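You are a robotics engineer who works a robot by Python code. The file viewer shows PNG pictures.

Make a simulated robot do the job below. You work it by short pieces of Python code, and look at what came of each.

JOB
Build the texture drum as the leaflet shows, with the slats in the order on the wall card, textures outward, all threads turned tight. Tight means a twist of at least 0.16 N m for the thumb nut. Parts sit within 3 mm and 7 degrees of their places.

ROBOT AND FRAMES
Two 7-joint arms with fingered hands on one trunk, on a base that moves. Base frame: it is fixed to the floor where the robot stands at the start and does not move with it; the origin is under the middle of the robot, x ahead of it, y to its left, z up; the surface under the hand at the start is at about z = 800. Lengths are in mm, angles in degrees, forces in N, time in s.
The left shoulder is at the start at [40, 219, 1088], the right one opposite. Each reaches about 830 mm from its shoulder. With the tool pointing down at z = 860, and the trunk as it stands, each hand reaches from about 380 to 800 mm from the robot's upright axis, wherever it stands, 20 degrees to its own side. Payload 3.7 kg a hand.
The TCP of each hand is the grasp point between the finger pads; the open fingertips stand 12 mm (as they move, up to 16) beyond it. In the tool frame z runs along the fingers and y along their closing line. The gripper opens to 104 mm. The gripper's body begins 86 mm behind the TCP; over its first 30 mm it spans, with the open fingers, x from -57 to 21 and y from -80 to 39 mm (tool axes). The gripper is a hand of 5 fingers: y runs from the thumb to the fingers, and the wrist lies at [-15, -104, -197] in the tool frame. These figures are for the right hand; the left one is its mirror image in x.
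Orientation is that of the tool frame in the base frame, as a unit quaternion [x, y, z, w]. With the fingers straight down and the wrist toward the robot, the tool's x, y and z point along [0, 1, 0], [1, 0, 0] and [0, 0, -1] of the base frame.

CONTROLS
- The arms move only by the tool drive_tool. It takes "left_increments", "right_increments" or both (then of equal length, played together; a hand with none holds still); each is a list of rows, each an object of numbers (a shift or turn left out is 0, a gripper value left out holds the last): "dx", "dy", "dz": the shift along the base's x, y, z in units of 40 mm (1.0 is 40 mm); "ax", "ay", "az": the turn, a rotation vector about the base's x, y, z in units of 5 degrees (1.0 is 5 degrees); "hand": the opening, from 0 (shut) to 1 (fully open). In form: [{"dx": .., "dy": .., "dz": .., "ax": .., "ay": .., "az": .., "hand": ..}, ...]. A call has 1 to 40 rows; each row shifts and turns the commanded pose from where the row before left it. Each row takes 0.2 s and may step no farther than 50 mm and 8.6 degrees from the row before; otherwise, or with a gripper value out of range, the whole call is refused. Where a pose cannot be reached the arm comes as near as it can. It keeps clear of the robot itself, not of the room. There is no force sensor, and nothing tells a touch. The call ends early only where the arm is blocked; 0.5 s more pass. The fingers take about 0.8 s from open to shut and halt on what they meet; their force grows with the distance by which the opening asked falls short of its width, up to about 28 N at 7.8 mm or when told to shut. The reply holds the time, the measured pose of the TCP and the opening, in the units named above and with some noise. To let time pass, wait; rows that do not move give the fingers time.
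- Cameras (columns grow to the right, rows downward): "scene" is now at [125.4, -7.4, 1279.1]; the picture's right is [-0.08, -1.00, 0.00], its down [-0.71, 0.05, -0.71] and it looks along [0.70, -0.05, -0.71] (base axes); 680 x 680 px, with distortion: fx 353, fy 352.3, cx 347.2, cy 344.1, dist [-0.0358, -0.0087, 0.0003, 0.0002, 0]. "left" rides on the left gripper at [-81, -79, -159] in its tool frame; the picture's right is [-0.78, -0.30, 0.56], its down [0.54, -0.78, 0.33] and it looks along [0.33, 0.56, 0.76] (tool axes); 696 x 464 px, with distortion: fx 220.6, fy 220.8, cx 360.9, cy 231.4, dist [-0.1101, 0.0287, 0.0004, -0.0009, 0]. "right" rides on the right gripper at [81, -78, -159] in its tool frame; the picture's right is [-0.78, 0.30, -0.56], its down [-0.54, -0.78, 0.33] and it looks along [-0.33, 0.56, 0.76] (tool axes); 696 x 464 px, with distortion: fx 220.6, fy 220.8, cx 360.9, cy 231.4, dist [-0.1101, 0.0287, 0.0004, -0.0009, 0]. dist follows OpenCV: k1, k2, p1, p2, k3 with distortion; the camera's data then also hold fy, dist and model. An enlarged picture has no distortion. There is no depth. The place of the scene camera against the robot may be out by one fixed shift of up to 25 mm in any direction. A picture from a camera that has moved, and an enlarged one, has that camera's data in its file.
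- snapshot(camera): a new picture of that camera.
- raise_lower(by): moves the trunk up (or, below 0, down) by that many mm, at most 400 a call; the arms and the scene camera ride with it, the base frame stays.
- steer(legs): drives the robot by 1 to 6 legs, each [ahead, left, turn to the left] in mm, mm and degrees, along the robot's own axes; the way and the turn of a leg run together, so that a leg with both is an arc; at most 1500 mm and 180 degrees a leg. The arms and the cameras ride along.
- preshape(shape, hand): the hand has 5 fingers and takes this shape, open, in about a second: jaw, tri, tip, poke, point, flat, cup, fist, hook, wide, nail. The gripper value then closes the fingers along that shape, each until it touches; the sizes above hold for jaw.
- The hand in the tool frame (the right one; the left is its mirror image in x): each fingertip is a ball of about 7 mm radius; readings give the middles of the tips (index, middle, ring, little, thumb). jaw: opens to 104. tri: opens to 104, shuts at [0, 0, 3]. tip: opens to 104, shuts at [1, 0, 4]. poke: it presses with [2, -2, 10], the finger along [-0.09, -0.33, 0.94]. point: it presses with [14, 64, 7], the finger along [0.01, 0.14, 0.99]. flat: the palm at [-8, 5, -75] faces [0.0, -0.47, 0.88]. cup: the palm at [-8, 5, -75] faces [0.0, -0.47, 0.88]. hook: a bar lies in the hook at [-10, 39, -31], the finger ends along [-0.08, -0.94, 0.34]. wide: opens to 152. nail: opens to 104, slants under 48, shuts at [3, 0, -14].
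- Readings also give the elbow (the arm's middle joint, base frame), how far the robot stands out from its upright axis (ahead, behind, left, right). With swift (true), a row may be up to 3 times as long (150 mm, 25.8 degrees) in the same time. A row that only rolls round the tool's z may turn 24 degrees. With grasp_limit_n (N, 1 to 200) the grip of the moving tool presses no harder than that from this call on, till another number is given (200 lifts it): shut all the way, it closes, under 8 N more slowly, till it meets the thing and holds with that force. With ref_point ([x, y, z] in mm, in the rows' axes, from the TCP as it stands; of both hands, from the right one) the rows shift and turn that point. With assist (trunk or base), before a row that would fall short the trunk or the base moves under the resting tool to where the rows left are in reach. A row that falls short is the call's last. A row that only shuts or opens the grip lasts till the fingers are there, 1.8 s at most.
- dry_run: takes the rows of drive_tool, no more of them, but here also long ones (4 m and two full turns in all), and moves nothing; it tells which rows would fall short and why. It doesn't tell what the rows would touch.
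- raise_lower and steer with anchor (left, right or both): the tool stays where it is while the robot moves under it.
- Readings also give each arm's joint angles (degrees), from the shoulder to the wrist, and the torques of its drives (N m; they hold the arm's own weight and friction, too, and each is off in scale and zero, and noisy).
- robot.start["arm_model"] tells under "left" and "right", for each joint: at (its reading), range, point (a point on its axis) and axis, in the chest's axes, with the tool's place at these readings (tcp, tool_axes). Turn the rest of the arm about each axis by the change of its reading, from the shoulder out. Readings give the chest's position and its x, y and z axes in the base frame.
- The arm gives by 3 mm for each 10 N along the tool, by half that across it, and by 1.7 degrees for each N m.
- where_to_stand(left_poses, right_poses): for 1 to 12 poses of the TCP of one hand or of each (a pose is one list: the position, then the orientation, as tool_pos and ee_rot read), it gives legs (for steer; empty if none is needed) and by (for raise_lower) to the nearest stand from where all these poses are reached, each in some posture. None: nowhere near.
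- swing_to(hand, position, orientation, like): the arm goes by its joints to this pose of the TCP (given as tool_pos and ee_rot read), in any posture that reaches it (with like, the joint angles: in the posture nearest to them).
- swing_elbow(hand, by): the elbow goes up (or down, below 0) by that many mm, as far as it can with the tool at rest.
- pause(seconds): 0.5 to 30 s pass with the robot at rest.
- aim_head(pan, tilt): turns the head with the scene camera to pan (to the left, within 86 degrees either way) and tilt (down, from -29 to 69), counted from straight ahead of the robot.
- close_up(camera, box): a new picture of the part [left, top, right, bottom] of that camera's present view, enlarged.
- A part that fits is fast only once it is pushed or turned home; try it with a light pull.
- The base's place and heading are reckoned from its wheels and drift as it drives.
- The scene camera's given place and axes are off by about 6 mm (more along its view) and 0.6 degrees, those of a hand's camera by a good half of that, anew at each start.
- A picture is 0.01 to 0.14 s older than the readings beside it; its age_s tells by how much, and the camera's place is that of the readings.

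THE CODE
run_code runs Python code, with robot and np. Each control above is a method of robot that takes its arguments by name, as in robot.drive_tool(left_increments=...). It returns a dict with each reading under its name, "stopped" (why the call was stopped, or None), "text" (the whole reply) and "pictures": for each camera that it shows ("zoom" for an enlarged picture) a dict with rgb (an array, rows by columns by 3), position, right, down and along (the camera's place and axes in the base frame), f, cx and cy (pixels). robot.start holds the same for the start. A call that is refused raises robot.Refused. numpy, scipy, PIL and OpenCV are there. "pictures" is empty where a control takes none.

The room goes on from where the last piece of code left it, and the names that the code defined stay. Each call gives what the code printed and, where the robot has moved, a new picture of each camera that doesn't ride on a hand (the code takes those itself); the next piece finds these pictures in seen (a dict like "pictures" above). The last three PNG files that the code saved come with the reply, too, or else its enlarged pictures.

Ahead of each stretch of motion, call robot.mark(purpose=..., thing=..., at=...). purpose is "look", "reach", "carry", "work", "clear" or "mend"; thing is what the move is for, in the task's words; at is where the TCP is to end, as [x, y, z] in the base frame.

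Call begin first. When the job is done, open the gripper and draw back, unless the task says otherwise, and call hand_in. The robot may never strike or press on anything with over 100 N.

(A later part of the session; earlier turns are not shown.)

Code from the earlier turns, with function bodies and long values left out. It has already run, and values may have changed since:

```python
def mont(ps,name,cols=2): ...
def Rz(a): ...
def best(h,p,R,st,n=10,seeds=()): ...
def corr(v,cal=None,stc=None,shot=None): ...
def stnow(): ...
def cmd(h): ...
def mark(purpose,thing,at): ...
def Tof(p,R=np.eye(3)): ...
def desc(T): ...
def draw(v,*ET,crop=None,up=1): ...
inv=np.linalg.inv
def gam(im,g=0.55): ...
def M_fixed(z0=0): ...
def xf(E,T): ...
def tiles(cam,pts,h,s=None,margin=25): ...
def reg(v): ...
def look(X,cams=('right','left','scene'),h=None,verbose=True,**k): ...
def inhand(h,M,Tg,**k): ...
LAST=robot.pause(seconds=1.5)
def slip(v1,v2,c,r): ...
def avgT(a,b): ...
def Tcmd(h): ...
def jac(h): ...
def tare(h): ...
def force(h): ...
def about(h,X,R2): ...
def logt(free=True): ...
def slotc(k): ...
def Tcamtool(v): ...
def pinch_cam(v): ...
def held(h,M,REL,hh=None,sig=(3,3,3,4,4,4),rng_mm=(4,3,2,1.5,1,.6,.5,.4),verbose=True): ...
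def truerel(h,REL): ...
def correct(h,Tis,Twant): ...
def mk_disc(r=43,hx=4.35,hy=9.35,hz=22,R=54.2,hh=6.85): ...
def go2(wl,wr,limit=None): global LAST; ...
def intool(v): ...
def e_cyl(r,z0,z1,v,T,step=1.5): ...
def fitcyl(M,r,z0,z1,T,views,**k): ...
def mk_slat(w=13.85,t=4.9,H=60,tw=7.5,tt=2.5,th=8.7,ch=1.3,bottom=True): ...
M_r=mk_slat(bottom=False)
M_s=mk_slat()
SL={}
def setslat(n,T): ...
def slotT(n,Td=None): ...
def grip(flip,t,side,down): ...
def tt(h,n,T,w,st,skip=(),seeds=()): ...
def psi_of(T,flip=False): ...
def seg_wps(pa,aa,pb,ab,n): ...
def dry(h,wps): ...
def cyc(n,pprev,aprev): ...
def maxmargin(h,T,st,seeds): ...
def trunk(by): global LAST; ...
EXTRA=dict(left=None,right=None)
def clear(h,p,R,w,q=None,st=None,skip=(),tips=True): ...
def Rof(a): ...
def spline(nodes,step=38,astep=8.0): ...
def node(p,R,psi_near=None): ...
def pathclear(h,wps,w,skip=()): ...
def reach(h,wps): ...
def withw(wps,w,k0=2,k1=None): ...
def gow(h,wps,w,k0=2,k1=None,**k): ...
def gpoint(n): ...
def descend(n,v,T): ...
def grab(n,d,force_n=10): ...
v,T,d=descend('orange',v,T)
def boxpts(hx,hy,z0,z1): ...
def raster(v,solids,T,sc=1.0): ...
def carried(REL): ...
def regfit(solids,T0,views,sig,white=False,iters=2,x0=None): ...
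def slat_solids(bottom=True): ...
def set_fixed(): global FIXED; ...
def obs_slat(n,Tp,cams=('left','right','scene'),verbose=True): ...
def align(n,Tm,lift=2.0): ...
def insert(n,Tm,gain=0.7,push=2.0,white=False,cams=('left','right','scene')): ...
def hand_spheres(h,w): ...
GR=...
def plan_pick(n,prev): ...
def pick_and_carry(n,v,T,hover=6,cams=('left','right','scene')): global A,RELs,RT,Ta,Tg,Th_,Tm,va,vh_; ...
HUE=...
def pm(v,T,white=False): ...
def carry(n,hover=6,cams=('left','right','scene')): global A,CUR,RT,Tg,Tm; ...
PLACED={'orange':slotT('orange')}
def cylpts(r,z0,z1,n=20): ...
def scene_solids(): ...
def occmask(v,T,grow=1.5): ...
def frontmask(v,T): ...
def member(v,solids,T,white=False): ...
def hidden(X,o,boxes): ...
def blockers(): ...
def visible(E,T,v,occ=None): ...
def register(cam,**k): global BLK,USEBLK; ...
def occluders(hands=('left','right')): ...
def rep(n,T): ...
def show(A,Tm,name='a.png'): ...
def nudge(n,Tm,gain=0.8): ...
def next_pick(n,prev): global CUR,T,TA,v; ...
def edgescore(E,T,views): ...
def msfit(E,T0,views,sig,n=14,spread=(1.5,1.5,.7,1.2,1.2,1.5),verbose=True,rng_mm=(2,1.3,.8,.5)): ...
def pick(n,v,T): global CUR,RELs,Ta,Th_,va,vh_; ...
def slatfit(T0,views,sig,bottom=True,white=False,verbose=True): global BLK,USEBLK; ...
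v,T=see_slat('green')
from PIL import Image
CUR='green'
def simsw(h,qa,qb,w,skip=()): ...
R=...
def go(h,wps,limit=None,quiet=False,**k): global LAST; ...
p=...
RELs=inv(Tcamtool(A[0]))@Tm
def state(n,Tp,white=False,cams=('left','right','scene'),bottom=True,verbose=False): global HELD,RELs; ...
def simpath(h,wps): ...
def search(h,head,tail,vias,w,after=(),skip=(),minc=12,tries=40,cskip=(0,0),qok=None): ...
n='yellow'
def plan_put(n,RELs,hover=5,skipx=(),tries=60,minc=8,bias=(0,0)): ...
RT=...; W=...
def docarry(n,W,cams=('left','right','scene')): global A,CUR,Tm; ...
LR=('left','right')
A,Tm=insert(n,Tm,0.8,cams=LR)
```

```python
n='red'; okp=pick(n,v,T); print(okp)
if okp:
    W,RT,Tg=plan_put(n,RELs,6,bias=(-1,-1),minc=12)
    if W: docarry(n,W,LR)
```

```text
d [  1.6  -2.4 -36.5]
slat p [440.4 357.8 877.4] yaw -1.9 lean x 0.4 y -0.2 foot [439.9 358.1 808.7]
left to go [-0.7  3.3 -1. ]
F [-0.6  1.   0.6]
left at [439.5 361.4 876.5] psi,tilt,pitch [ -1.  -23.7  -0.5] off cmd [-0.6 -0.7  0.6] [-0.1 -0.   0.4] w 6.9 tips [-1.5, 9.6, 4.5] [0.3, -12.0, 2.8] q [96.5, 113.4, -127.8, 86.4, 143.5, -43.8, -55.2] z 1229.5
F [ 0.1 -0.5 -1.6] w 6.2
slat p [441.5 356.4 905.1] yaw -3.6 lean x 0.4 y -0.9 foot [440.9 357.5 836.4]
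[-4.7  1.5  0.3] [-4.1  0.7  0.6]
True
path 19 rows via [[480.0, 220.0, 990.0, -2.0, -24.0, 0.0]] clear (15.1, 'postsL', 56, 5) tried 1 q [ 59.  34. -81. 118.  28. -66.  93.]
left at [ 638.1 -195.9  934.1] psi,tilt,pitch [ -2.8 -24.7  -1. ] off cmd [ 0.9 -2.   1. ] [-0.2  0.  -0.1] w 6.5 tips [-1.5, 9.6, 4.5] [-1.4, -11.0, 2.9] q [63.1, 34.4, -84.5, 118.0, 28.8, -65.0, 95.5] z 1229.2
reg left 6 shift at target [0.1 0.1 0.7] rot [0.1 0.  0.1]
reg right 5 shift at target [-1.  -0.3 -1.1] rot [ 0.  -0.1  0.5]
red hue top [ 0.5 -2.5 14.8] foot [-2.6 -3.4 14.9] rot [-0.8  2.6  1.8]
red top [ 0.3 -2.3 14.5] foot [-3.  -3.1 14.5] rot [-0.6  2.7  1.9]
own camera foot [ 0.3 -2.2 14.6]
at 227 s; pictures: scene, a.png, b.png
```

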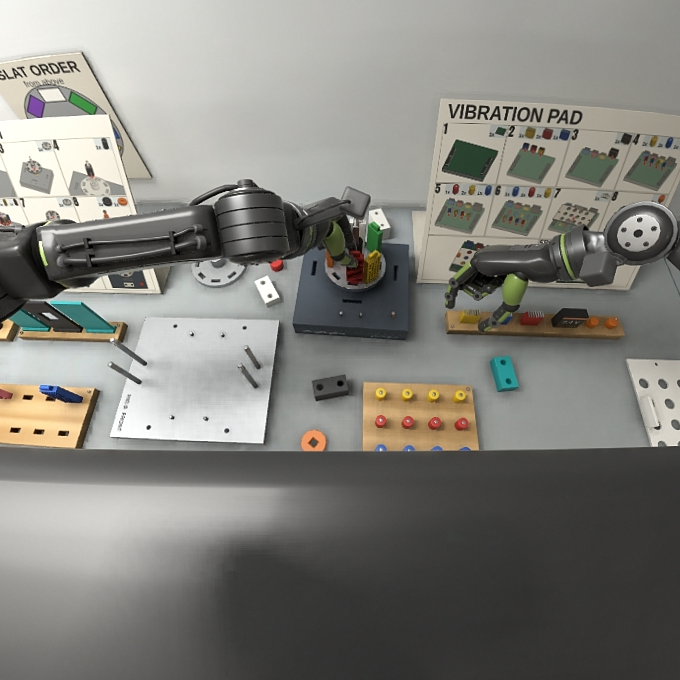

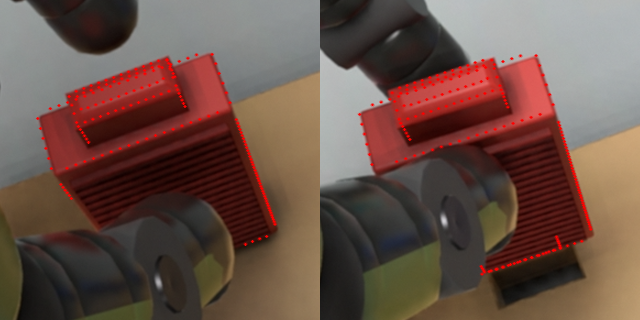

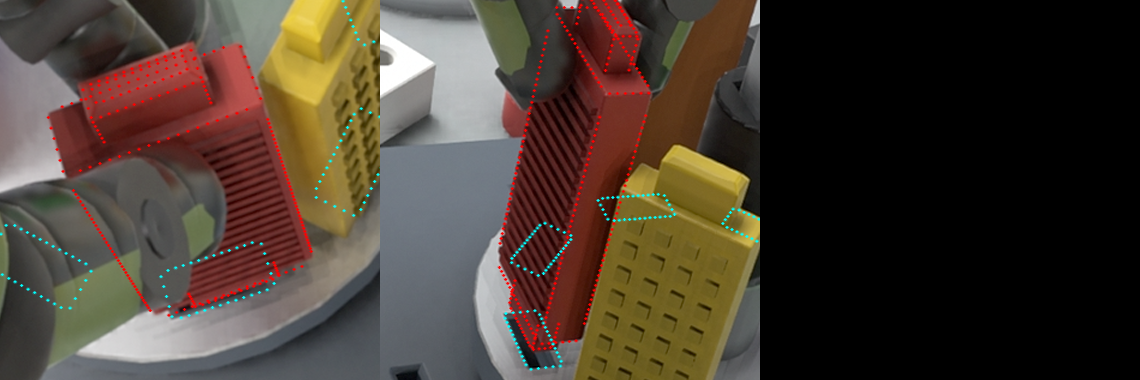

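```python
mark('work','red slat',cmd('left')[0]-[0,0,15])
RELs=inv(Tcamtool(A[0]))@Tm
nudge(n,Tm,0.8); A,Tm=state(n,Tof([0,0,13])@slotT(n),False,LR)
def footerr(n,Tm): e=inv(slotT(n))@Tm; return np.linalg.norm((e@[0,0,-68.7,1])[:2])
if footerr(n,Tm)<2.6: A,Tm=insert(n,Tm,0.7,cams=LR)
show(A,Tm)
```

```text
red hue top [ 0.1  1.  14.6] foot [ 0.1  1.2 14.6] rot [ 0.1  0.  -0. ]
red top [-0.4  1.  14.5] foot [ 0.   1.5 14.5] rot [ 0.3 -0.4  0.6]
left at [ 637.8 -193.1  918.8] psi,tilt,pitch [ -5.2 -24.4  -3.5] off cmd [ 0.3 -0.3  2.2] [-0.  -0.   0.1] w 5.3 tips [-1.5, 9.6, 4.5] [-1.0, -10.6, 3.6] q [60.7, 35.5, -85.4, 117.2, 24.8, -61.0, 93.7] z 1228.0
F [-0.9  0.8  4.5]
red hue top [-0.  -0.1  0.6] foot [0.2 0.  0.6] rot [ 0.1 -0.2 -0.7]
red top [-0.7 -0.   0.7] foot [0.1 0.3 0.7] rot [ 0.3 -0.6 -0.4]
at 230 s; pictures: scene, a.png
```

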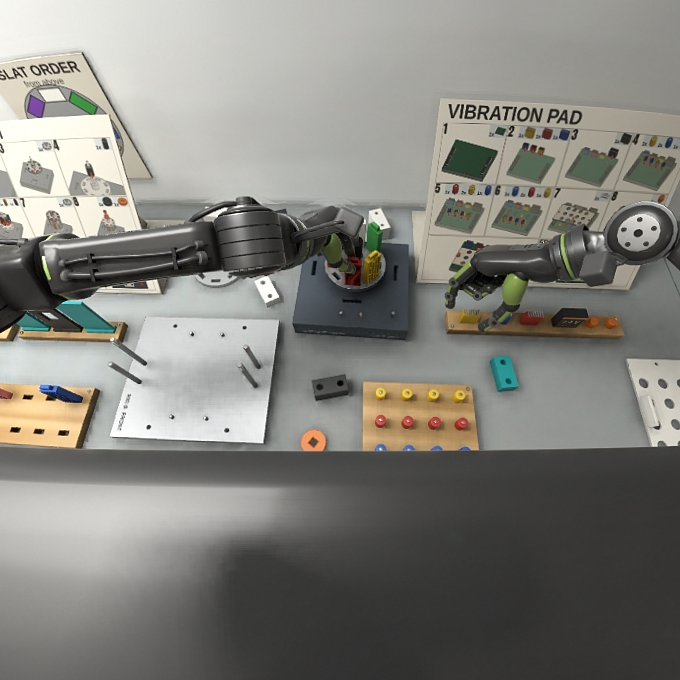

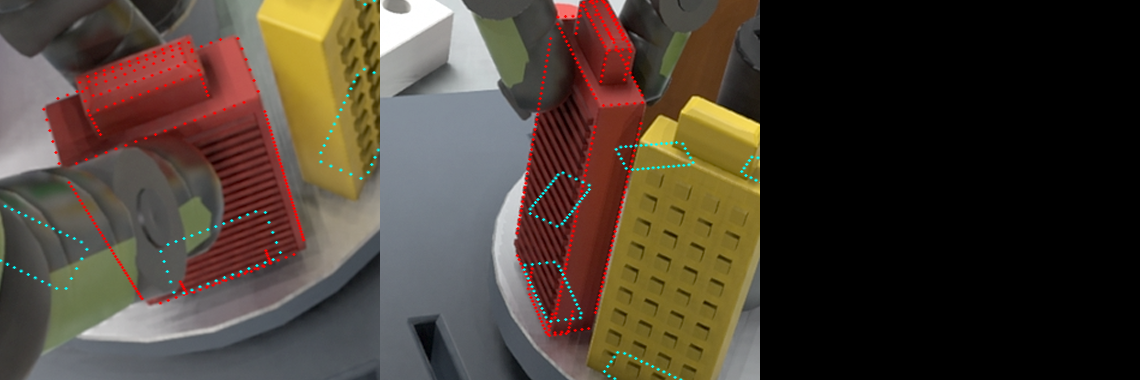

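```python
print(next_pick('pink','red'))
```

```text
path 19 rows via [[540.0, 90.0, 950.0, -5.0, -24.0, 0.0]] clear (20.4, 't_pink', 0, 16) tried 1 q [  84.  111. -115.   79.  149.  -51.  -60.]
left at [439.1 401.9 913.8] psi,tilt,pitch [ -2.9 -21.7  -0.4] off cmd [-0.3 -0.8  1.5] [-0.1  0.2  0.2] w 26.3 tips [-0.5, 20.0, 4.0] [0.2, -21.0, 2.7] q [85.9, 111.3, -114.9, 80.0, 146.9, -51.4, -57.9] z 1226.9
slat p [442.8 401.8 879.5] yaw -2.9 lean x -0.7 y -0.8 foot [443.6 402.8 810.8]
True
at 236 s; pictures: scene, a.png
```

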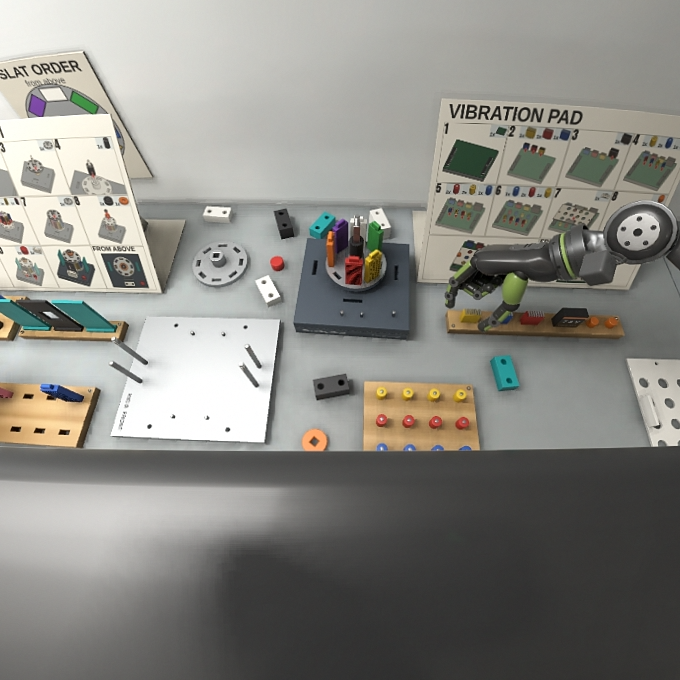

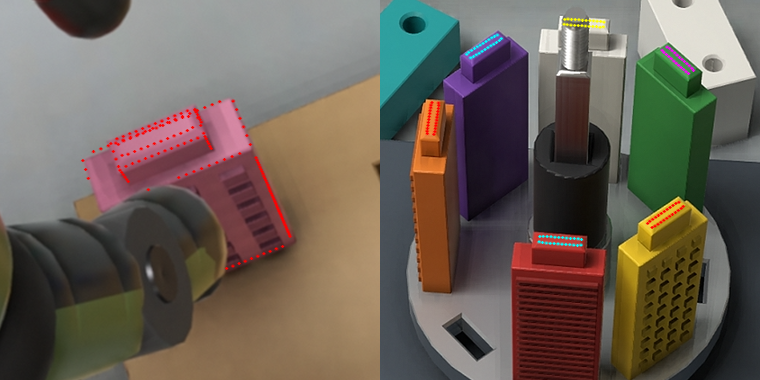

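```python
n='pink'; okp=pick(n,v,T); print(okp)
if okp:
    o=(slotT(n)[:3,:3]@[-1,0,0])[:2]
    W,RT,Tg=plan_put(n,RELs,6,bias=6*o,minc=8,skipx=())
    if W: docarry(n,W,('left','right','scene'))
```

```text
d [  3.6   2.7 -36.2]
slat p [442.5 402.  879.4] yaw -2.1 lean x -0.3 y -0.5 foot [442.8 402.6 810.7]
left to go [-1.9  0.4 -0.3]
F [-0.5  0.4  0.3]
left at [441.  405.3 877.1] psi,tilt,pitch [ -3.  -21.8  -0.4] off cmd [-0.  -0.5 -1.2] [-0.2  0.2  0.1] w 17.0 tips [-1.0, 11.2, 3.0] [-0.3, -9.3, 0.8] q [90.7, 107.4, -125.7, 75.2, 153.3, -49.0, -64.9] z 1226.9
F [ 0.3 -0.2 -1.3] w 17.1
slat p [441.8 404.  909.1] yaw -2.9 lean x 0.2 y -1.3 foot [441.5 405.6 840.4]
[-4.1  1.5 -0. ] [-4.1  1.8  0.7]
True
path 19 rows via [[540.0, 160.0, 990.0, -27.0, -22.0, 0.0]] clear (20.9, 'postsL', 53, 6) tried 1 q [ 73.  38. -89.  95.  96. -43.   5.]
left at [ 651.1 -163.7  931.4] psi,tilt,pitch [-50.2 -22.7  -0.6] off cmd [-0.6 -3.8 -2. ] [ 0.1 -0.1  0.2] w 16.9 tips [-1.0, 11.2, 3.0] [-0.3, -9.3, 0.8] q [74.4, 38.4, -90.9, 95.8, 95.8, -40.7, 5.7] z 1230.0
reg left 5 shift at target [-0.6  0.6 -0.4] rot [-0.   0.   0.1]
reg right 5 shift at target [-0.8 -0.4 -1.1] rot [-0.1  0.1  0. ]
reg scene 5 shift at target [-0.7 -0.4 -0.6] rot [-0.   0.1  0. ]
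pink hue top [-4.3 -2.3 10.4] foot [-3.3 -2.7 10.4] rot [-0.3 -0.8 -2.9]
pink top [-4.6 -2.8 10.7] foot [-3.6 -2.9 10.7] rot [-0.1 -0.8 -2.9]
own camera foot [-5.4 -2.7 12.4]
at 245 s; pictures: scene, a.png, b.png
```

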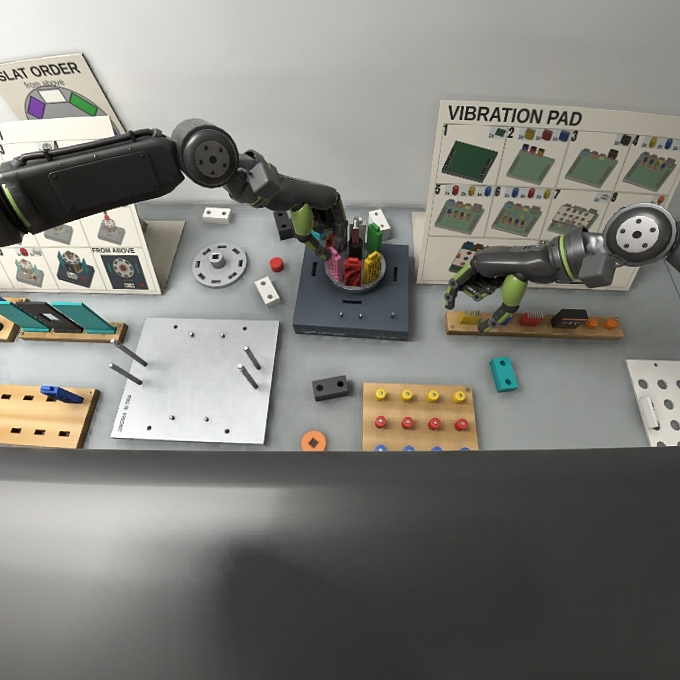

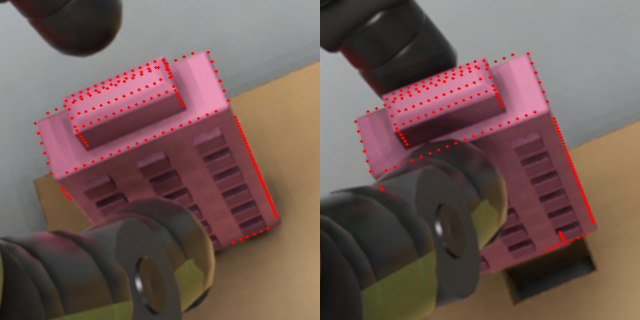

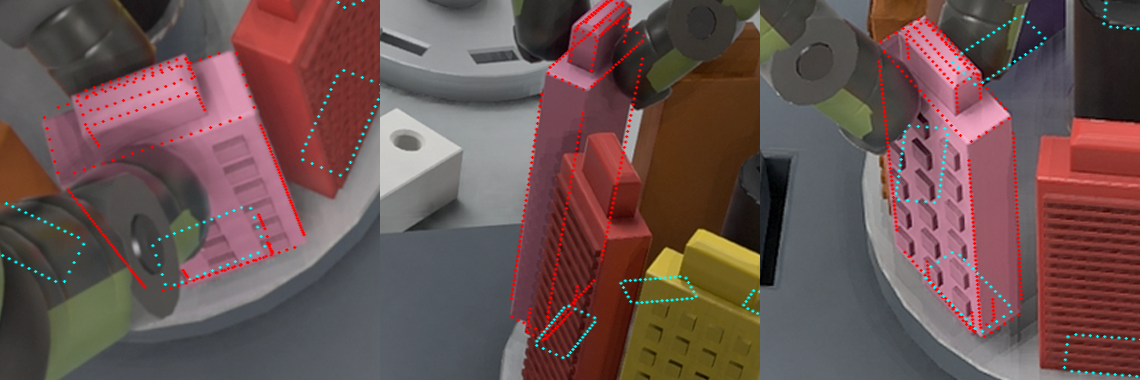

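```python
def nudge(n,Tm,gain=0.8):
    p,R,hgt,e=align(n,Tm,3.0); c=cmd('left')[0]; p=np.r_[c[:2]+gain*(p-c)[:2],p[2]]; go('left',[dict(p=p,R=R,n=2)],quiet=True)
ALL=('left','right','scene')
mark('work','pink slat',cmd('left')[0]-[0,0,12])
RELs=inv(Tcamtool(A[0]))@Tm
nudge(n,Tm,0.75); A,Tm=state(n,Tof([0,0,12])@slotT(n),False,ALL)
if footerr(n,Tm)<2.6: A,Tm=insert(n,Tm,0.7,cams=ALL)
show(A,Tm)
```

```text
pink hue top [0.6 2.1 7.4] foot [-0.6  1.1  7.5] rot [-0.9  0.9 -7.2]
pink top [0.4 2.3 7.4] foot [-0.8  1.   7.4] rot [-1.2  0.9 -7.6]
left at [ 654.  -162.5  924.5] psi,tilt,pitch [-40.  -21.6  -0.6] off cmd [ 0.7 -0.6 -0.6] [ 0.2  0.1 -0.1] w 15.7 tips [-0.8, 12.7, 3.4] [1.3, -10.1, 1.3] q [75.9, 39.7, -95.3, 101.0, 79.3, -35.5, 28.7] z 1231.6
F [-1.6  1.5  1.7]
pink hue top [ 0.9  1.9 -1. ] foot [ 2.3  0.2 -0.9] rot [-1.3 -1.2 -5.1]
pink top [ 0.6  1.9 -1. ] foot [ 2.1 -0.1 -0.9] rot [-1.7 -1.3 -5.6]
at 249 s; pictures: scene, a.png
```

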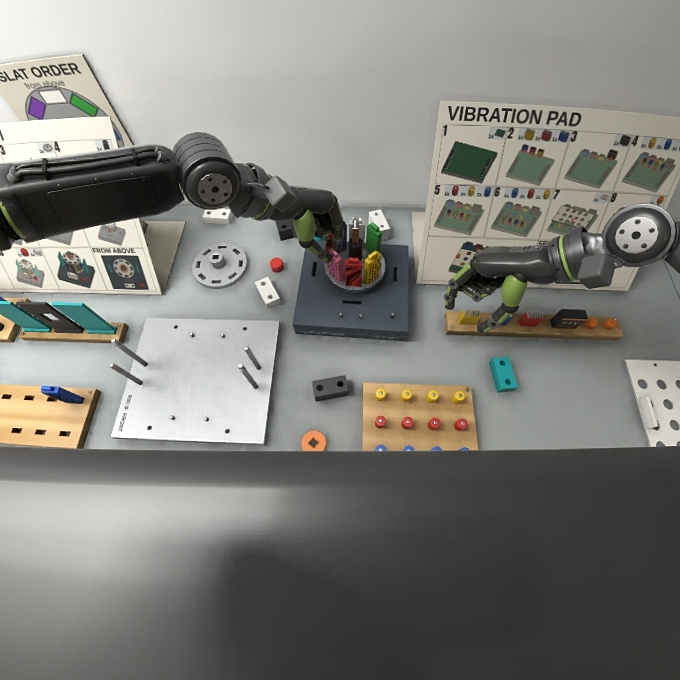

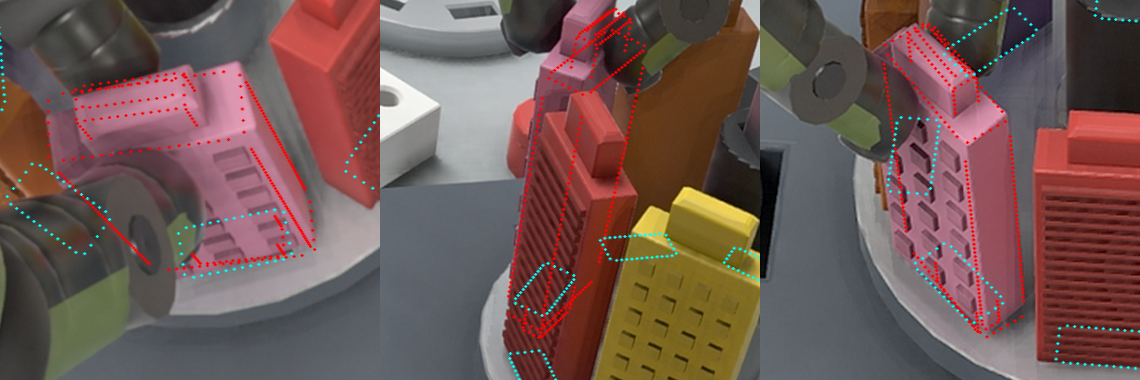

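```python
HELD=[slotT(n)]; A=obs_slat(n,slotT(n),ALL,True); HELD=[]
for T0 in (slotT(n),Tm):
    T1=slatfit(T0,A,(4,4,3,5,5,8),False,False,verbose=False); rep(n+' hue',T1)
    T1=slatfit(T1,A,(4,4,3,5,5,8),False,False,verbose=False); rep(n+' hue',T1)
T2=msfit(M_r,T1,A,(2.5,2.5,1.5,2.5,2.5,4),n=20); rep(n,T2)
print(LAST['left_fingertips'],LAST['left_width'])
ims=[draw(dict(v,occ=None,rgb=gam(v['rgb'],.8)),crop=(slotT(n)[:3,3]-[0,0,25],215),up=1.1) for v in A]+[draw(dict(v,occ=None,rgb=gam(v['rgb'],.8)),(M_s,T2),crop=(slotT(n)[:3,3]-[0,0,25],215),up=1.1) for v in A]
mont(ims,'a.png',3)
```

```text
reg left 5 shift at target [-0.5  0.4  0.1] rot [-0.1 -0.1  0.1]
reg right 5 shift at target [-1.  -0.6 -1. ] rot [-0.1 -0.  -0.1]
reg scene 5 shift at target [-0.9 -0.5 -0.6] rot [-0.   0.1 -0. ]
pink hue top [ 1.   1.7 -1.9] foot [ 2.8 -0.1 -1.9] rot [-1.4 -1.6 -7.1]
pink hue top [ 1.   1.7 -1.9] foot [ 2.8 -0.1 -1.9] rot [-1.4 -1.6 -7.1]
pink hue top [ 1.   1.8 -1.6] foot [ 2.6 -0.  -1.6] rot [-1.4 -1.4 -6.9]
pink hue top [ 1.   1.8 -1.6] foot [ 2.6 -0.  -1.6] rot [-1.4 -1.4 -6.9]
msfit p [ 654.7 -166.4  918.2] yaw -57.2 lean x 0.1 y 2.6 412.7
pink top [ 0.1  2.1 -1.7] foot [ 2.4 -0.  -1.6] rot [-1.6 -2.1 -6.9]
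[[-0.8, 12.7, 3.4], [8.0, -1.8, -59.3], [24.2, -5.0, -65.7], [36.2, -5.1, -71.4], [1.3, -10.1, 1.3]] 15.7
at 249 s; pictures: a.png
```

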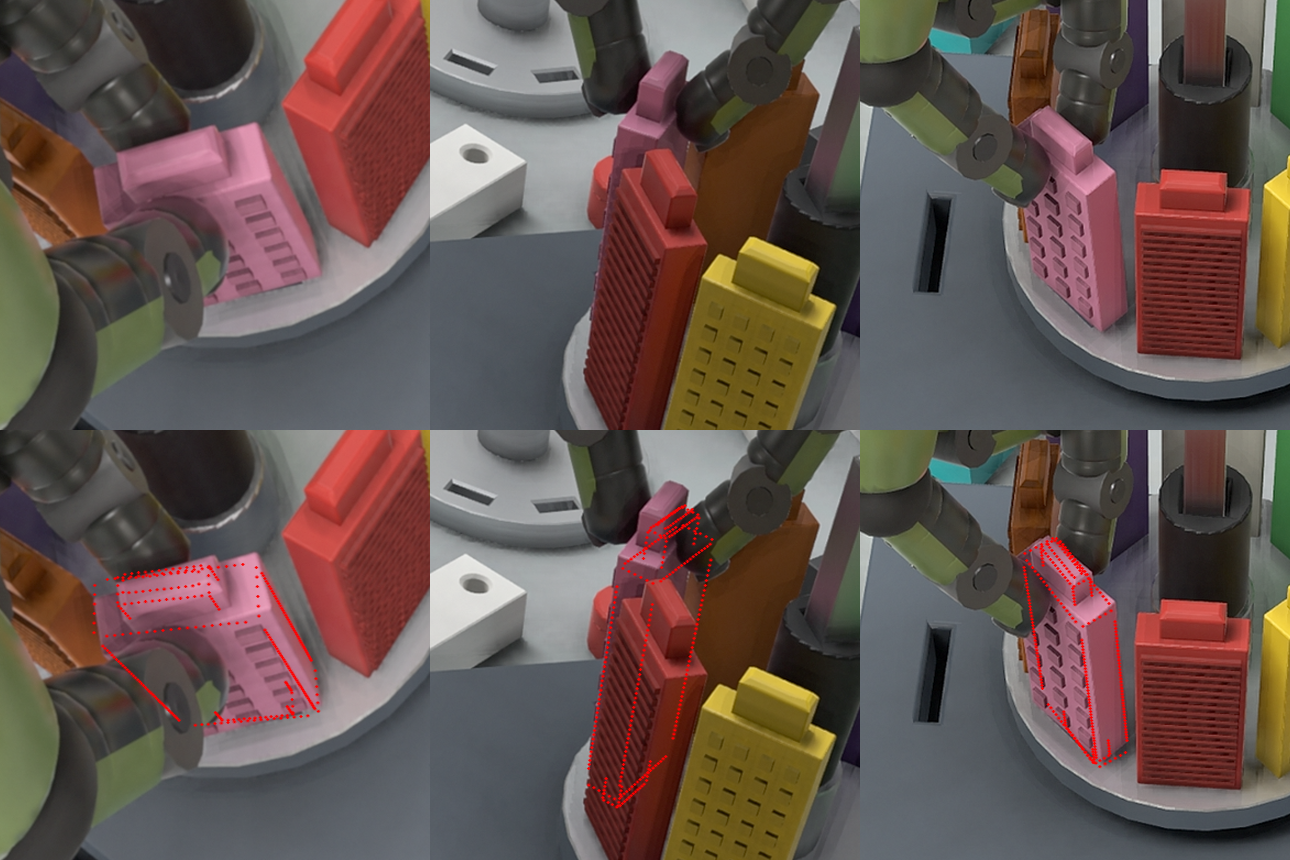

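```python
print(HUE)
BLK=blockers(); USEBLK=True
res=[]
for dz in (1,3.5,6):
  for yw in (0,5):
    T0=slotT(n)@Tof([0,1,dz],Rz(yw)); T2=msfit(M_r,T0,A,(2.5,2.5,2,3,3,5),n=8,verbose=False); s=edgescore(M_r,T2,[corr(v) for v in A]); res.append((s,T2)); print(round(s),end=' '); rep(n,T2)
USEBLK=False
T2=max(res,key=lambda r:r[0])[1]
mont([draw(dict(v,occ=None,rgb=gam(v['rgb'],.8)),(M_s,T2),crop=(slotT(n)[:3,3]-[0,0,25],215),up=1.1) for v in A],'a.png',3)
```

```text
{'orange': (22, 9, 0.55), 'purple': (275, 22, 0.3), 'green': (118, 34, 0.35), 'pink': (342, 18, 0.25), 'blue': (218, 20, 0.45), 'yellow': (50, 9, 0.55), 'red': (0, 12, 0.5), 'teal': (180, 18, 0.45)}
351 pink top [-1.2  0.6  1.3] foot [ 0.4 -0.4  1.3] rot [-0.8 -1.4  0.9]
378 pink top [-2.1  0.5  2.5] foot [ 0.3 -0.4  2.6] rot [-0.8 -2.   2.6]
365 pink top [-2.1  0.5  3.1] foot [ 0.1 -0.5  3.1] rot [-0.9 -1.8  2.8]
380 pink top [-2.3  0.5  2.7] foot [ 0.3 -0.4  2.7] rot [-0.8 -2.1  3. ]
369 pink top [-2.2  0.2  3.6] foot [-0.4 -0.4  3.6] rot [-0.5 -1.5  1.8]
354 pink top [-2.3  0.3  3.3] foot [-0.1  2.9  3.4] rot [ 2.1 -1.9  4. ]
at 249 s; pictures: a.png
```

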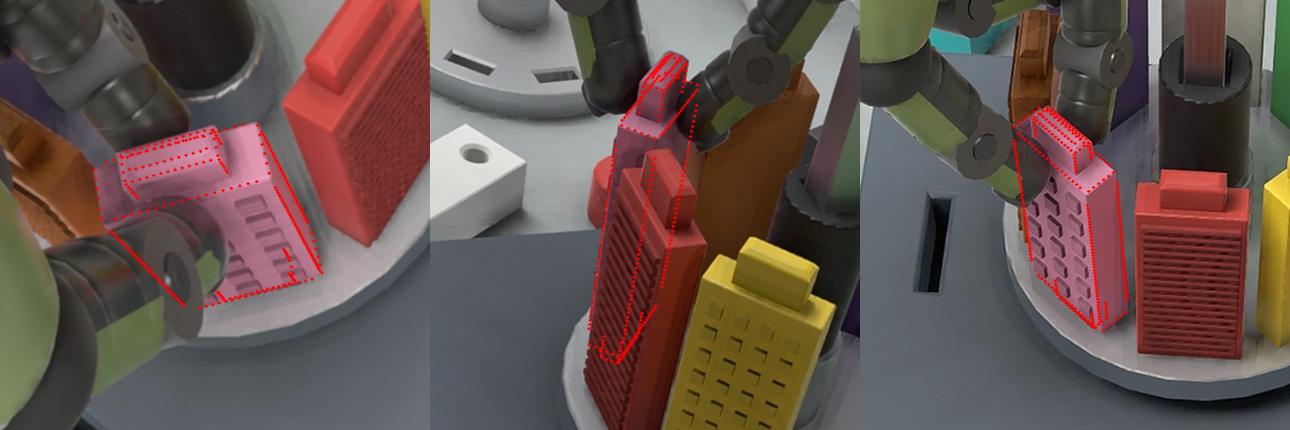

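```python
EDGE={'white','pink'}
p,R=about('left',T2[:3,3],Rz(-7.5)@cmd('left')[1]); print(p,cmd('left')[0])
d=slotT(n)[:3,:3]@[1.7,-0.4,0]
tare('left'); go('left',[dict(p=p+d,R=R,n=2),dict(p=p+d-[0,0,4.5],step=2.3)]); print(force('left'))
HELD=[slotT(n)]; A=obs_slat(n,slotT(n),ALL,True); HELD=[]
BLK=blockers(); USEBLK=True; T2=msfit(M_r,slotT(n),A,(2,2,2,2,2,3),n=14,verbose=False); USEBLK=False; rep(n,T2)
mont([draw(dict(v,occ=None,rgb=gam(v['rgb'],.8)),(M_s,T2),(M_r,slotT('red')),(M_r,slotT('yellow')),crop=(slotT(n)[:3,3]-[0,0,25],215),up=1.1) for v in A],'a.png',3)
```

```text
Traceback (most recent call last):
  File "code133", line 2, in <module>
    p,R=about('left',T2[:3,3],Rz(-7.5)@cmd('left')[1]); print(p,cmd('left')[0])
    ^^^
ValueError: too many values to unpack (expected 2)
at 249 s; pictures: none, as the robot has not moved
```

```python
pc_,Rc_=cmd('left'); X=T2[:3,3]; R=Rz(-7.5)@Rc_; p=X+Rz(-7.5)@(pc_-X)
d=slotT(n)[:3,:3]@[1.7,-0.4,0]
tare('left'); go('left',[dict(p=p+d,R=R,n=2),dict(p=p+d-[0,0,4.5],step=2.3)]); print(force('left'))
HELD=[slotT(n)]; A=obs_slat(n,slotT(n),ALL,True); HELD=[]
BLK=blockers(); USEBLK=True; T2=msfit(M_r,slotT(n),A,(2,2,2,2,2,3),n=14,verbose=False); USEBLK=False; rep(n,T2)
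mont([draw(dict(v,occ=None,rgb=gam(v['rgb'],.8)),(M_s,T2),(M_r,slotT('red')),(M_r,slotT('yellow')),crop=(slotT(n)[:3,3]-[0,0,25],215),up=1.1) for v in A],'a.png',3)
```

```text
left at [ 654.7 -163.7  921.8] psi,tilt,pitch [-47.5 -21.7  -0.7] off cmd [ 0.1 -0.   1.2] [ 0.1  0.1 -0.1] w 14.4 tips [-2.0, 12.3, 3.0] [-1.0, -8.6, 2.4] q [74.7, 38.1, -93.3, 95.9, 91.8, -37.6, 10.4] z 1231.6
[ 1.  -1.2  0.5]
reg left 5 shift at target [-1.4  1.1 -0.2] rot [-0.1  0.1  0.1]
reg right 5 shift at target [-1.1 -0.7 -1. ] rot [-0.1 -0.1 -0.1]
reg scene 5 shift at target [-0.9 -0.4 -0.7] rot [-0.   0.1 -0. ]
pink top [-0.5  0.1  0.1] foot [ 0.1 -0.3  0.1] rot [-0.3 -0.5 -1.7]
at 250 s; pictures: scene, a.png
```

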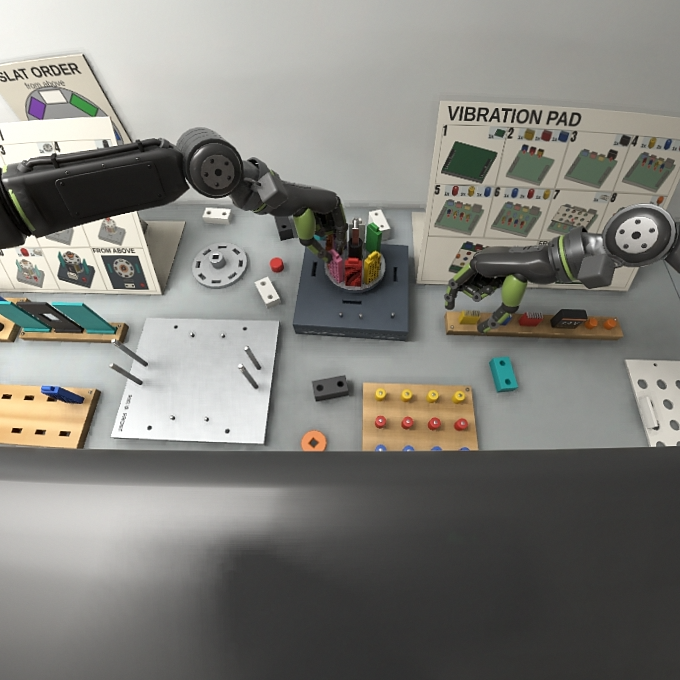

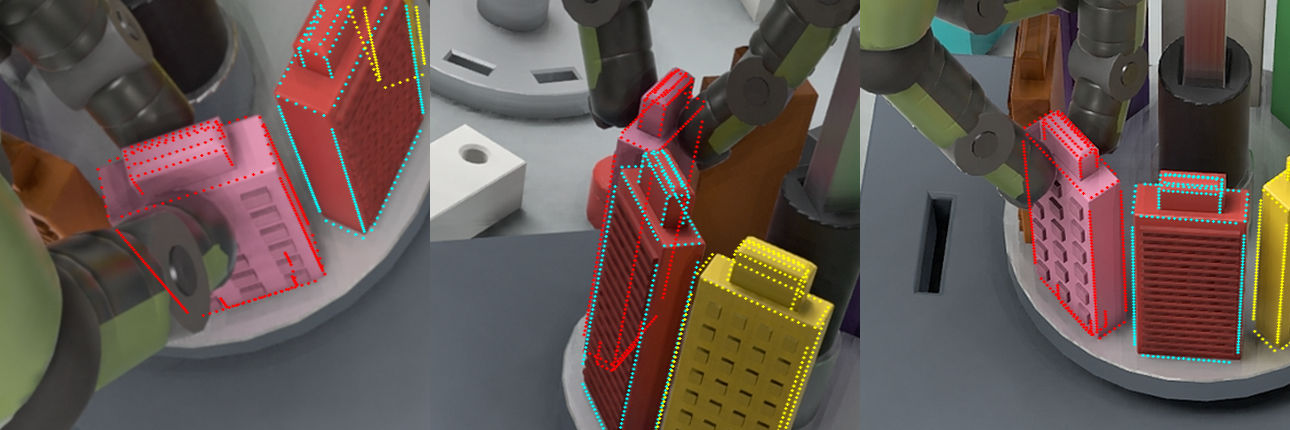

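```python
PL2=dict(PLACED); setslat('pink',slotT('pink'))
TB=slotT('blue')@grip(*GR['blue']); st=stnow(); print(node(TB[:3,3],TB[:3,:3],-95))
for dzt in (0,-30,-60):
    s2=(st[0],st[1],st[2],st[3]+dzt)
    for dz in (-3,15,100):
        b=best('left',TB[:3,3]+[0,0,dz],TB[:3,:3],s2,n=14); print(dzt,dz,[(round(float(x[0])),x[1].round().astype(int).tolist()) for x in b[:3]])
print(clear('left',TB[:3,3],TB[:3,:3],20,None,st,('s_blue','t_blue')))
Image.new('RGB',(8,8)).save('a.png')
```

```text
[ 680.4 -244.5  917.4  -95.4  -24.     0. ]
0 -3 [(20, [77, -3, -97, 31, -47, 79, 118]), (20, [73, -3, -81, 31, -64, 83, 120]), (20, [78, -3, -100, 31, -44, 78, 117])]
0 15 [(22, [78, -1, -94, 35, -50, 80, 121]), (22, [80, -1, -99, 35, -45, 78, 120]), (21, [70, -2, -67, 35, 103, -87, -55])]
0 100 [(25, [83, 2, -83, 43, -57, 85, 131]), (25, [81, 2, -78, 43, 118, -87, -48]), (24, [78, 1, -68, 43, 109, -91, -46])]
-30 -3 [(22, [72, -1, -71, 37, 107, -87, -54]), (21, [71, -2, -67, 37, 104, -88, -54]), (21, [71, -2, -66, 37, 102, -88, -54])]
-30 15 [(23, [84, 0, -103, 39, -39, 78, 122]), (23, [74, 0, -72, 39, 109, -87, -52]), (22, [73, -1, -68, 39, 105, -88, -52])]
-30 100 [(26, [89, 3, -92, 44, -46, 84, 131]), (24, [82, 2, -71, 44, 114, -91, -45]), (24, [81, 2, -70, 44, 112, -91, -44])]
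-60 -3 [(24, [85, 1, -100, 40, -42, 79, 123]), (24, [86, 1, -104, 40, -37, 78, 122]), (23, [74, 0, -68, 40, 106, -89, -50])]
-60 15 [(25, [84, 2, -92, 42, -49, 81, 127]), (25, [82, 2, -87, 42, -54, 83, 128]), (24, [77, 1, -73, 42, 112, -88, -49])]
-60 100 [(26, [91, 3, -89, 44, -47, 86, 133]), (26, [94, 3, -96, 44, -40, 84, 131]), (26, [95, 3, -97, 44, -38, 84, 131])]
[(4.4, 'shaft', 10), (6.0, 'spacer90', 9), (6.0, 'spacer135', 9), (6.1, 'thread', 10)]
at 250 s; pictures: a.png
```

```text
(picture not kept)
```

```python
print(next_pick('blue','pink'))
```

```text
path 20 rows via [[540.0, 20.0, 985.0, -116.0, -24.0, 0.0]] clear (19.7, 't_blue', 1, 17) tried 1 q [  74.   75. -102.  115.   83. -110. -133.]
left at [435.6 264.9 909.3] psi,tilt,pitch [176.6 -23.9  -0.5] off cmd [-1.1 -0.1 -0.9] [ 0.1  0.3 -0.2] w 23.5 tips [0.1, 20.3, 4.0] [-0.2, -20.6, 2.5] q [81.3, 75.1, -108.8, 115.1, 84.1, -109.1, -132.3] z 1226.4
slat p [437.  268.7 877.4] yaw -2.2 lean x 4.5 y 0.9 foot [431.6 267.6 808.9]
True
at 256 s; pictures: scene, a.png
```

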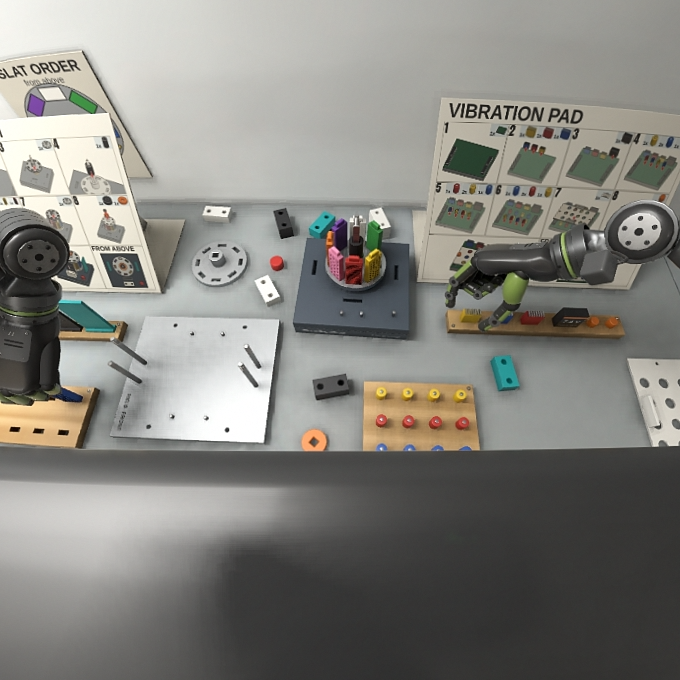

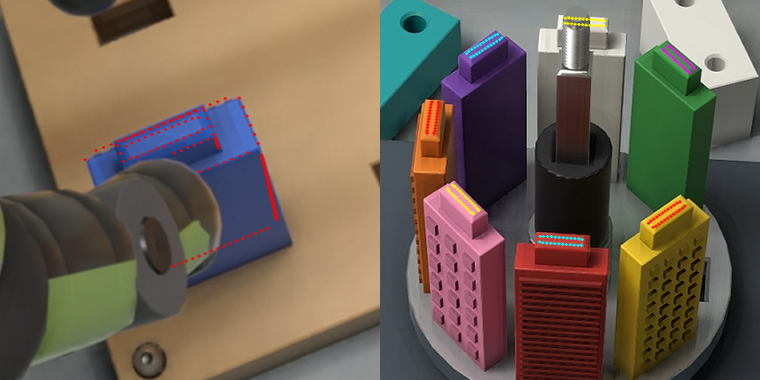

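```python
n='blue'; EDGE={'white','pink','blue'}
T0=Tof(T[:3,3],SL[n][:3,:3]); T=slatfit(T0,[v],(2,2,1,0.7,0.7,2),False)
mont([draw(dict(v,rgb=gam(v['rgb'],.75)),(M_r,T),crop=(T[:3,3]-[0,0,22],190),up=1.4)],'a.png',1); print(pinch_cam(v),(T@gpoint(n))[:3])
```

```text
msfit p [437.1 268.8 876.7] yaw -1.8 lean x -0.1 y 0.0 95.9
[434.8 267.1 905.7] [436.6 266.3 870.7]
at 256 s; pictures: a.png
```

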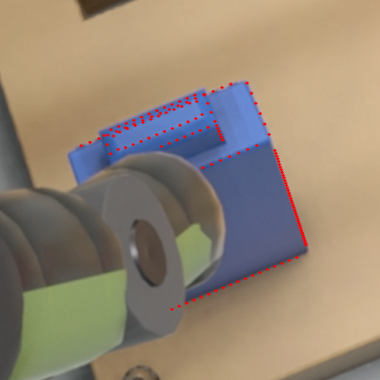

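```python
T=Tof([437.2,268.8,877.5],T[:3,:3])
okp=pick(n,v,T); print(okp)
```

```text
d [  1.9  -0.7 -34.2]
msfit p [437.4 268.1 877.9] yaw -1.7 lean x -0.0 y 0.1 102.7
left to go [-0.2 -1.1 -2.8]
F [ 0.5 -0.3 -0.2]
left at [438.6 263.8 875.4] psi,tilt,pitch [176.6 -23.9  -0.5] off cmd [ 0.3  0.6 -0.4] [ 0.1  0.3 -0.2] w 9.8 tips [-0.6, 10.5, 3.9] [0.1, -9.9, 1.7] q [77.0, 72.0, -110.1, 111.3, 81.9, -104.1, -132.2] z 1226.4
F [ 0.2  0.  -0.9] w 8.7
msfit p [437.9 268.4 908.1] yaw -4.8 lean x -1.2 y 1.2 118.6
[-4.4  0.6 -0.4] [-5.3  0.1 -0.7]
True
at 260 s; pictures: scene, a.png
```

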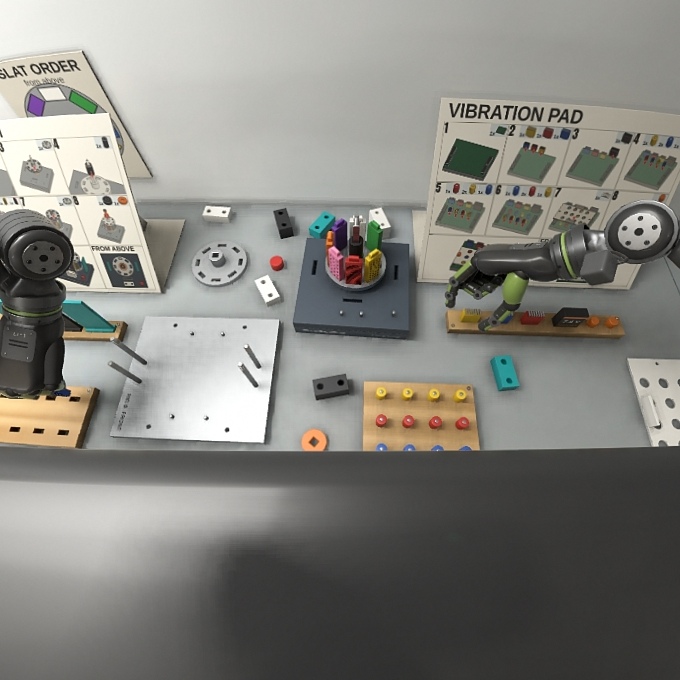

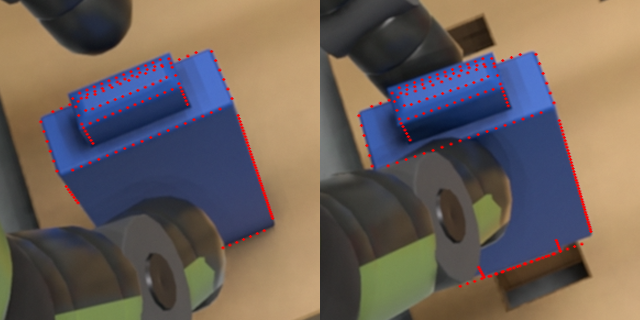

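```python
o=(slotT(n)[:3,:3]@[-1,0,0])[:2]
W,RT,Tg=plan_put(n,RELs,7,bias=7*o,minc=8)
if W:
    EXTRA['left']=carried(RT)
    for wp in W: print(wp['p'],clear('left',wp['p'],wp['R'],12,None,None,('s_blue','t_blue'))[:2])
    EXTRA['left']=None
Image.new('RGB',(8,8)).save('a.png')
```

```text
path 19 rows via [[540.0, 20.0, 1020.0, -164.0, -24.0, 0.0]] clear (8.0, 'postsL', 53, 2) tried 1 q [ 79.  -1. -97.  35. 136. -78. -59.]
[439.5 260.3 941.9] [(64.8, 'postsL', 27), (73.6, 'table', 56)]
[451.3 232.  961.6] [(51.9, 'postsL', 53), (88.5, 'rig', 53)]
[464.7 200.  974.1] [(19.4, 'postsL', 53), (94.1, 'rig', 53)]
[478.5 167.1 983.8] [(8.0, 'postsL', 53), (103.1, 'guards', 56)]
[492.4 133.9 992.2] [(19.6, 'postsL', 56), (112.0, 'rig', 56)]
[506.5 100.6 999.4] [(48.0, 'postsL', 56), (119.2, 'rig', 56)]
[ 521.1   67.2 1005.4] [(80.9, 'postsL', 56), (96.3, 'postsR', 53)]
[ 536.    33.7 1010.2] [(75.2, 'postsR', 53), (115.6, 'postsL', 56)]
[ 551.2    0.2 1013.8] [(67.1, 'postsR', 53), (133.7, 'rig', 56)]
[ 566.6  -33.2 1016.5] [(69.6, 'postsR', 56), (124.4, 'base', 53)]
[ 582.3  -66.6 1018.1] [(83.0, 'postsR', 56), (112.9, 's_pink', 53)]
[ 598.3 -100.  1018.8] [(79.7, 't_pink', 53), (80.5, 's_pink', 53)]
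[ 613.8 -132.2 1018.7] [(49.0, 't_pink', 53), (51.9, 's_pink', 53)]
[ 629.4 -164.1 1017.9] [(26.3, 't_pink', 53), (32.0, 't_red', 53)]
[ 645.  -195.8 1016.1] [(20.1, 'shaft', 53), (21.2, 'thread', 53)]
[ 660.6 -227.2 1012.5] [(17.2, 'shaft', 53), (18.1, 't_yellow', 56)]
[ 676.3 -257.4 1003.3] [(21.7, 't_yellow', 56), (23.0, 's_yellow', 56)]
[ 679.6 -256.7  969.1] [(12.1, 's_green', 53), (12.1, 's_yellow', 56)]
[ 680.  -251.9  932.5] [(6.9, 'disc', 56), (8.7, 's_green', 53)]
at 260 s; pictures: scene, a.png
```

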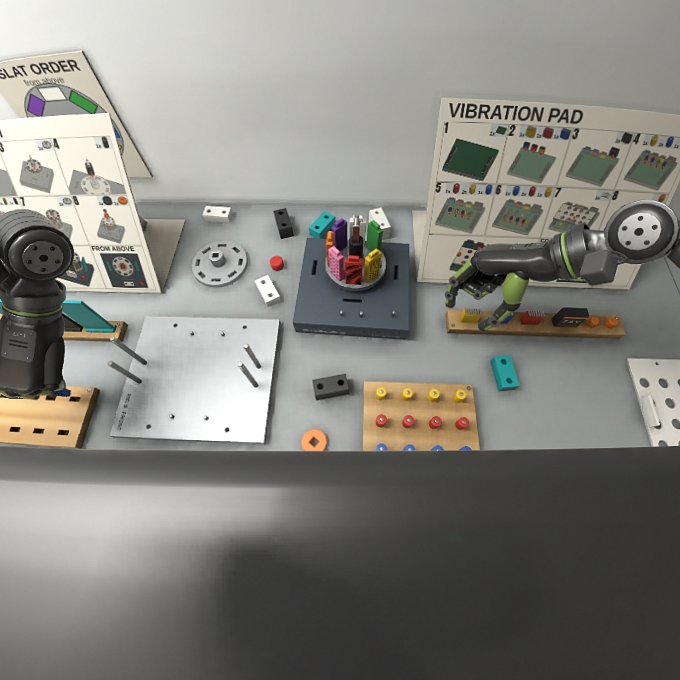

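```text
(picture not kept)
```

```python
W,RT,Tg=plan_put(n,RELs,7,bias=7*o,minc=15)
def state(n,Tp,white=False,cams=('left','right','scene'),bottom=True,verbose=False):
    global HELD,RELs,USEBLK,BLK
    HELD=[Tp]; A=obs_slat(n,Tp,cams,verbose); HELD=[]
    T0=Tcamtool(A[0])@RELs; rep(n+' own',T0)
    BLK=blockers(); USEBLK=True
    try: Tm=msfit(M_s if bottom else M_r,T0,A,(2,2,1.5,2.2,2.2,3),n=24,verbose=False)
    finally: USEBLK=False
    rep(n,Tm); return A,Tm
if W: docarry(n,W,ALL)
```

```text
path 19 rows via [[480.0, 90.0, 1020.0, -164.0, -24.0, 0.0]] clear (16.8, 't_yellow', 56, 14) tried 1 q [ 80.  -1. -99.  35. 138. -77. -60.]
left at [ 679.  -249.9  933.5] psi,tilt,pitch [-94.1 -24.7  -1.4] off cmd [-1.  2.  1.] [ 0.2 -0.1 -0.4] w 8.6 tips [-0.3, 9.5, 4.7] [0.1, -10.6, 2.1] q [79.4, 0.4, -96.3, 37.7, 134.3, -77.2, -58.5] z 1229.7
reg left 5 shift at target [0.5 1.1 0.4] rot [ 0.1  0.  -0. ]
reg right 5 shift at target [-1.2 -0.8 -1. ] rot [-0.1 -0.1 -0.1]
reg scene 5 shift at target [-1.  -0.5 -0.7] rot [-0.   0.1 -0. ]
blue own top [-4.3  2.1 15.3] foot [-4.   2.  15.3] rot [-0.1 -0.2 -0.2]
blue top [-4.5  2.3 15.4] foot [-4.2  0.9 15.4] rot [-1.2 -0.3  0.8]
own camera foot [-4.   2.  15.3]
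at 265 s; pictures: scene, b.png
```

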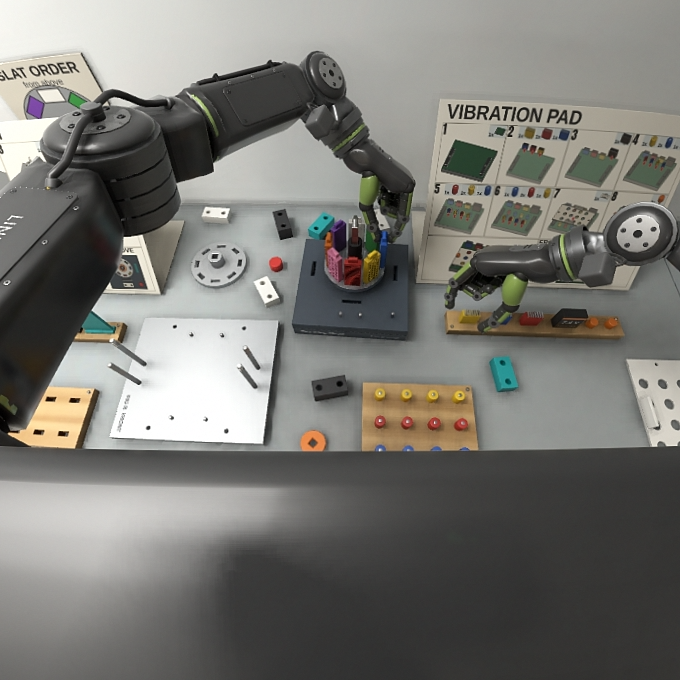

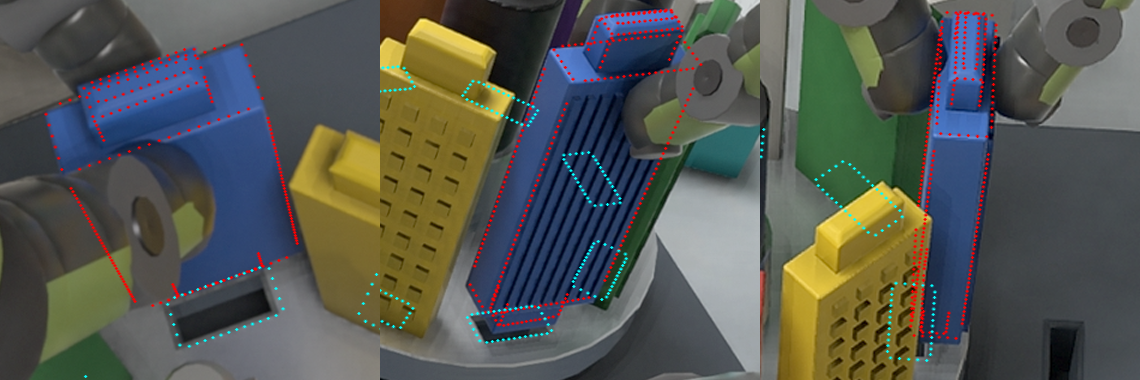

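```python
mark('work','blue slat',cmd('left')[0]-[0,0,15])
nudge(n,Tm,0.8); A,Tm=state(n,Tof([0,0,15])@slotT(n),False,ALL); show(A,Tm)
```

```text
blue own top [-1.8 -0.9 15. ] foot [-2.   0.6 15.1] rot [ 1.2  0.2 -0.5]
blue top [-1.4 -0.7 15.4] foot [-2.1  0.1 15.4] rot [0.7 0.6 1.9]
at 266 s; pictures: scene, a.png
```

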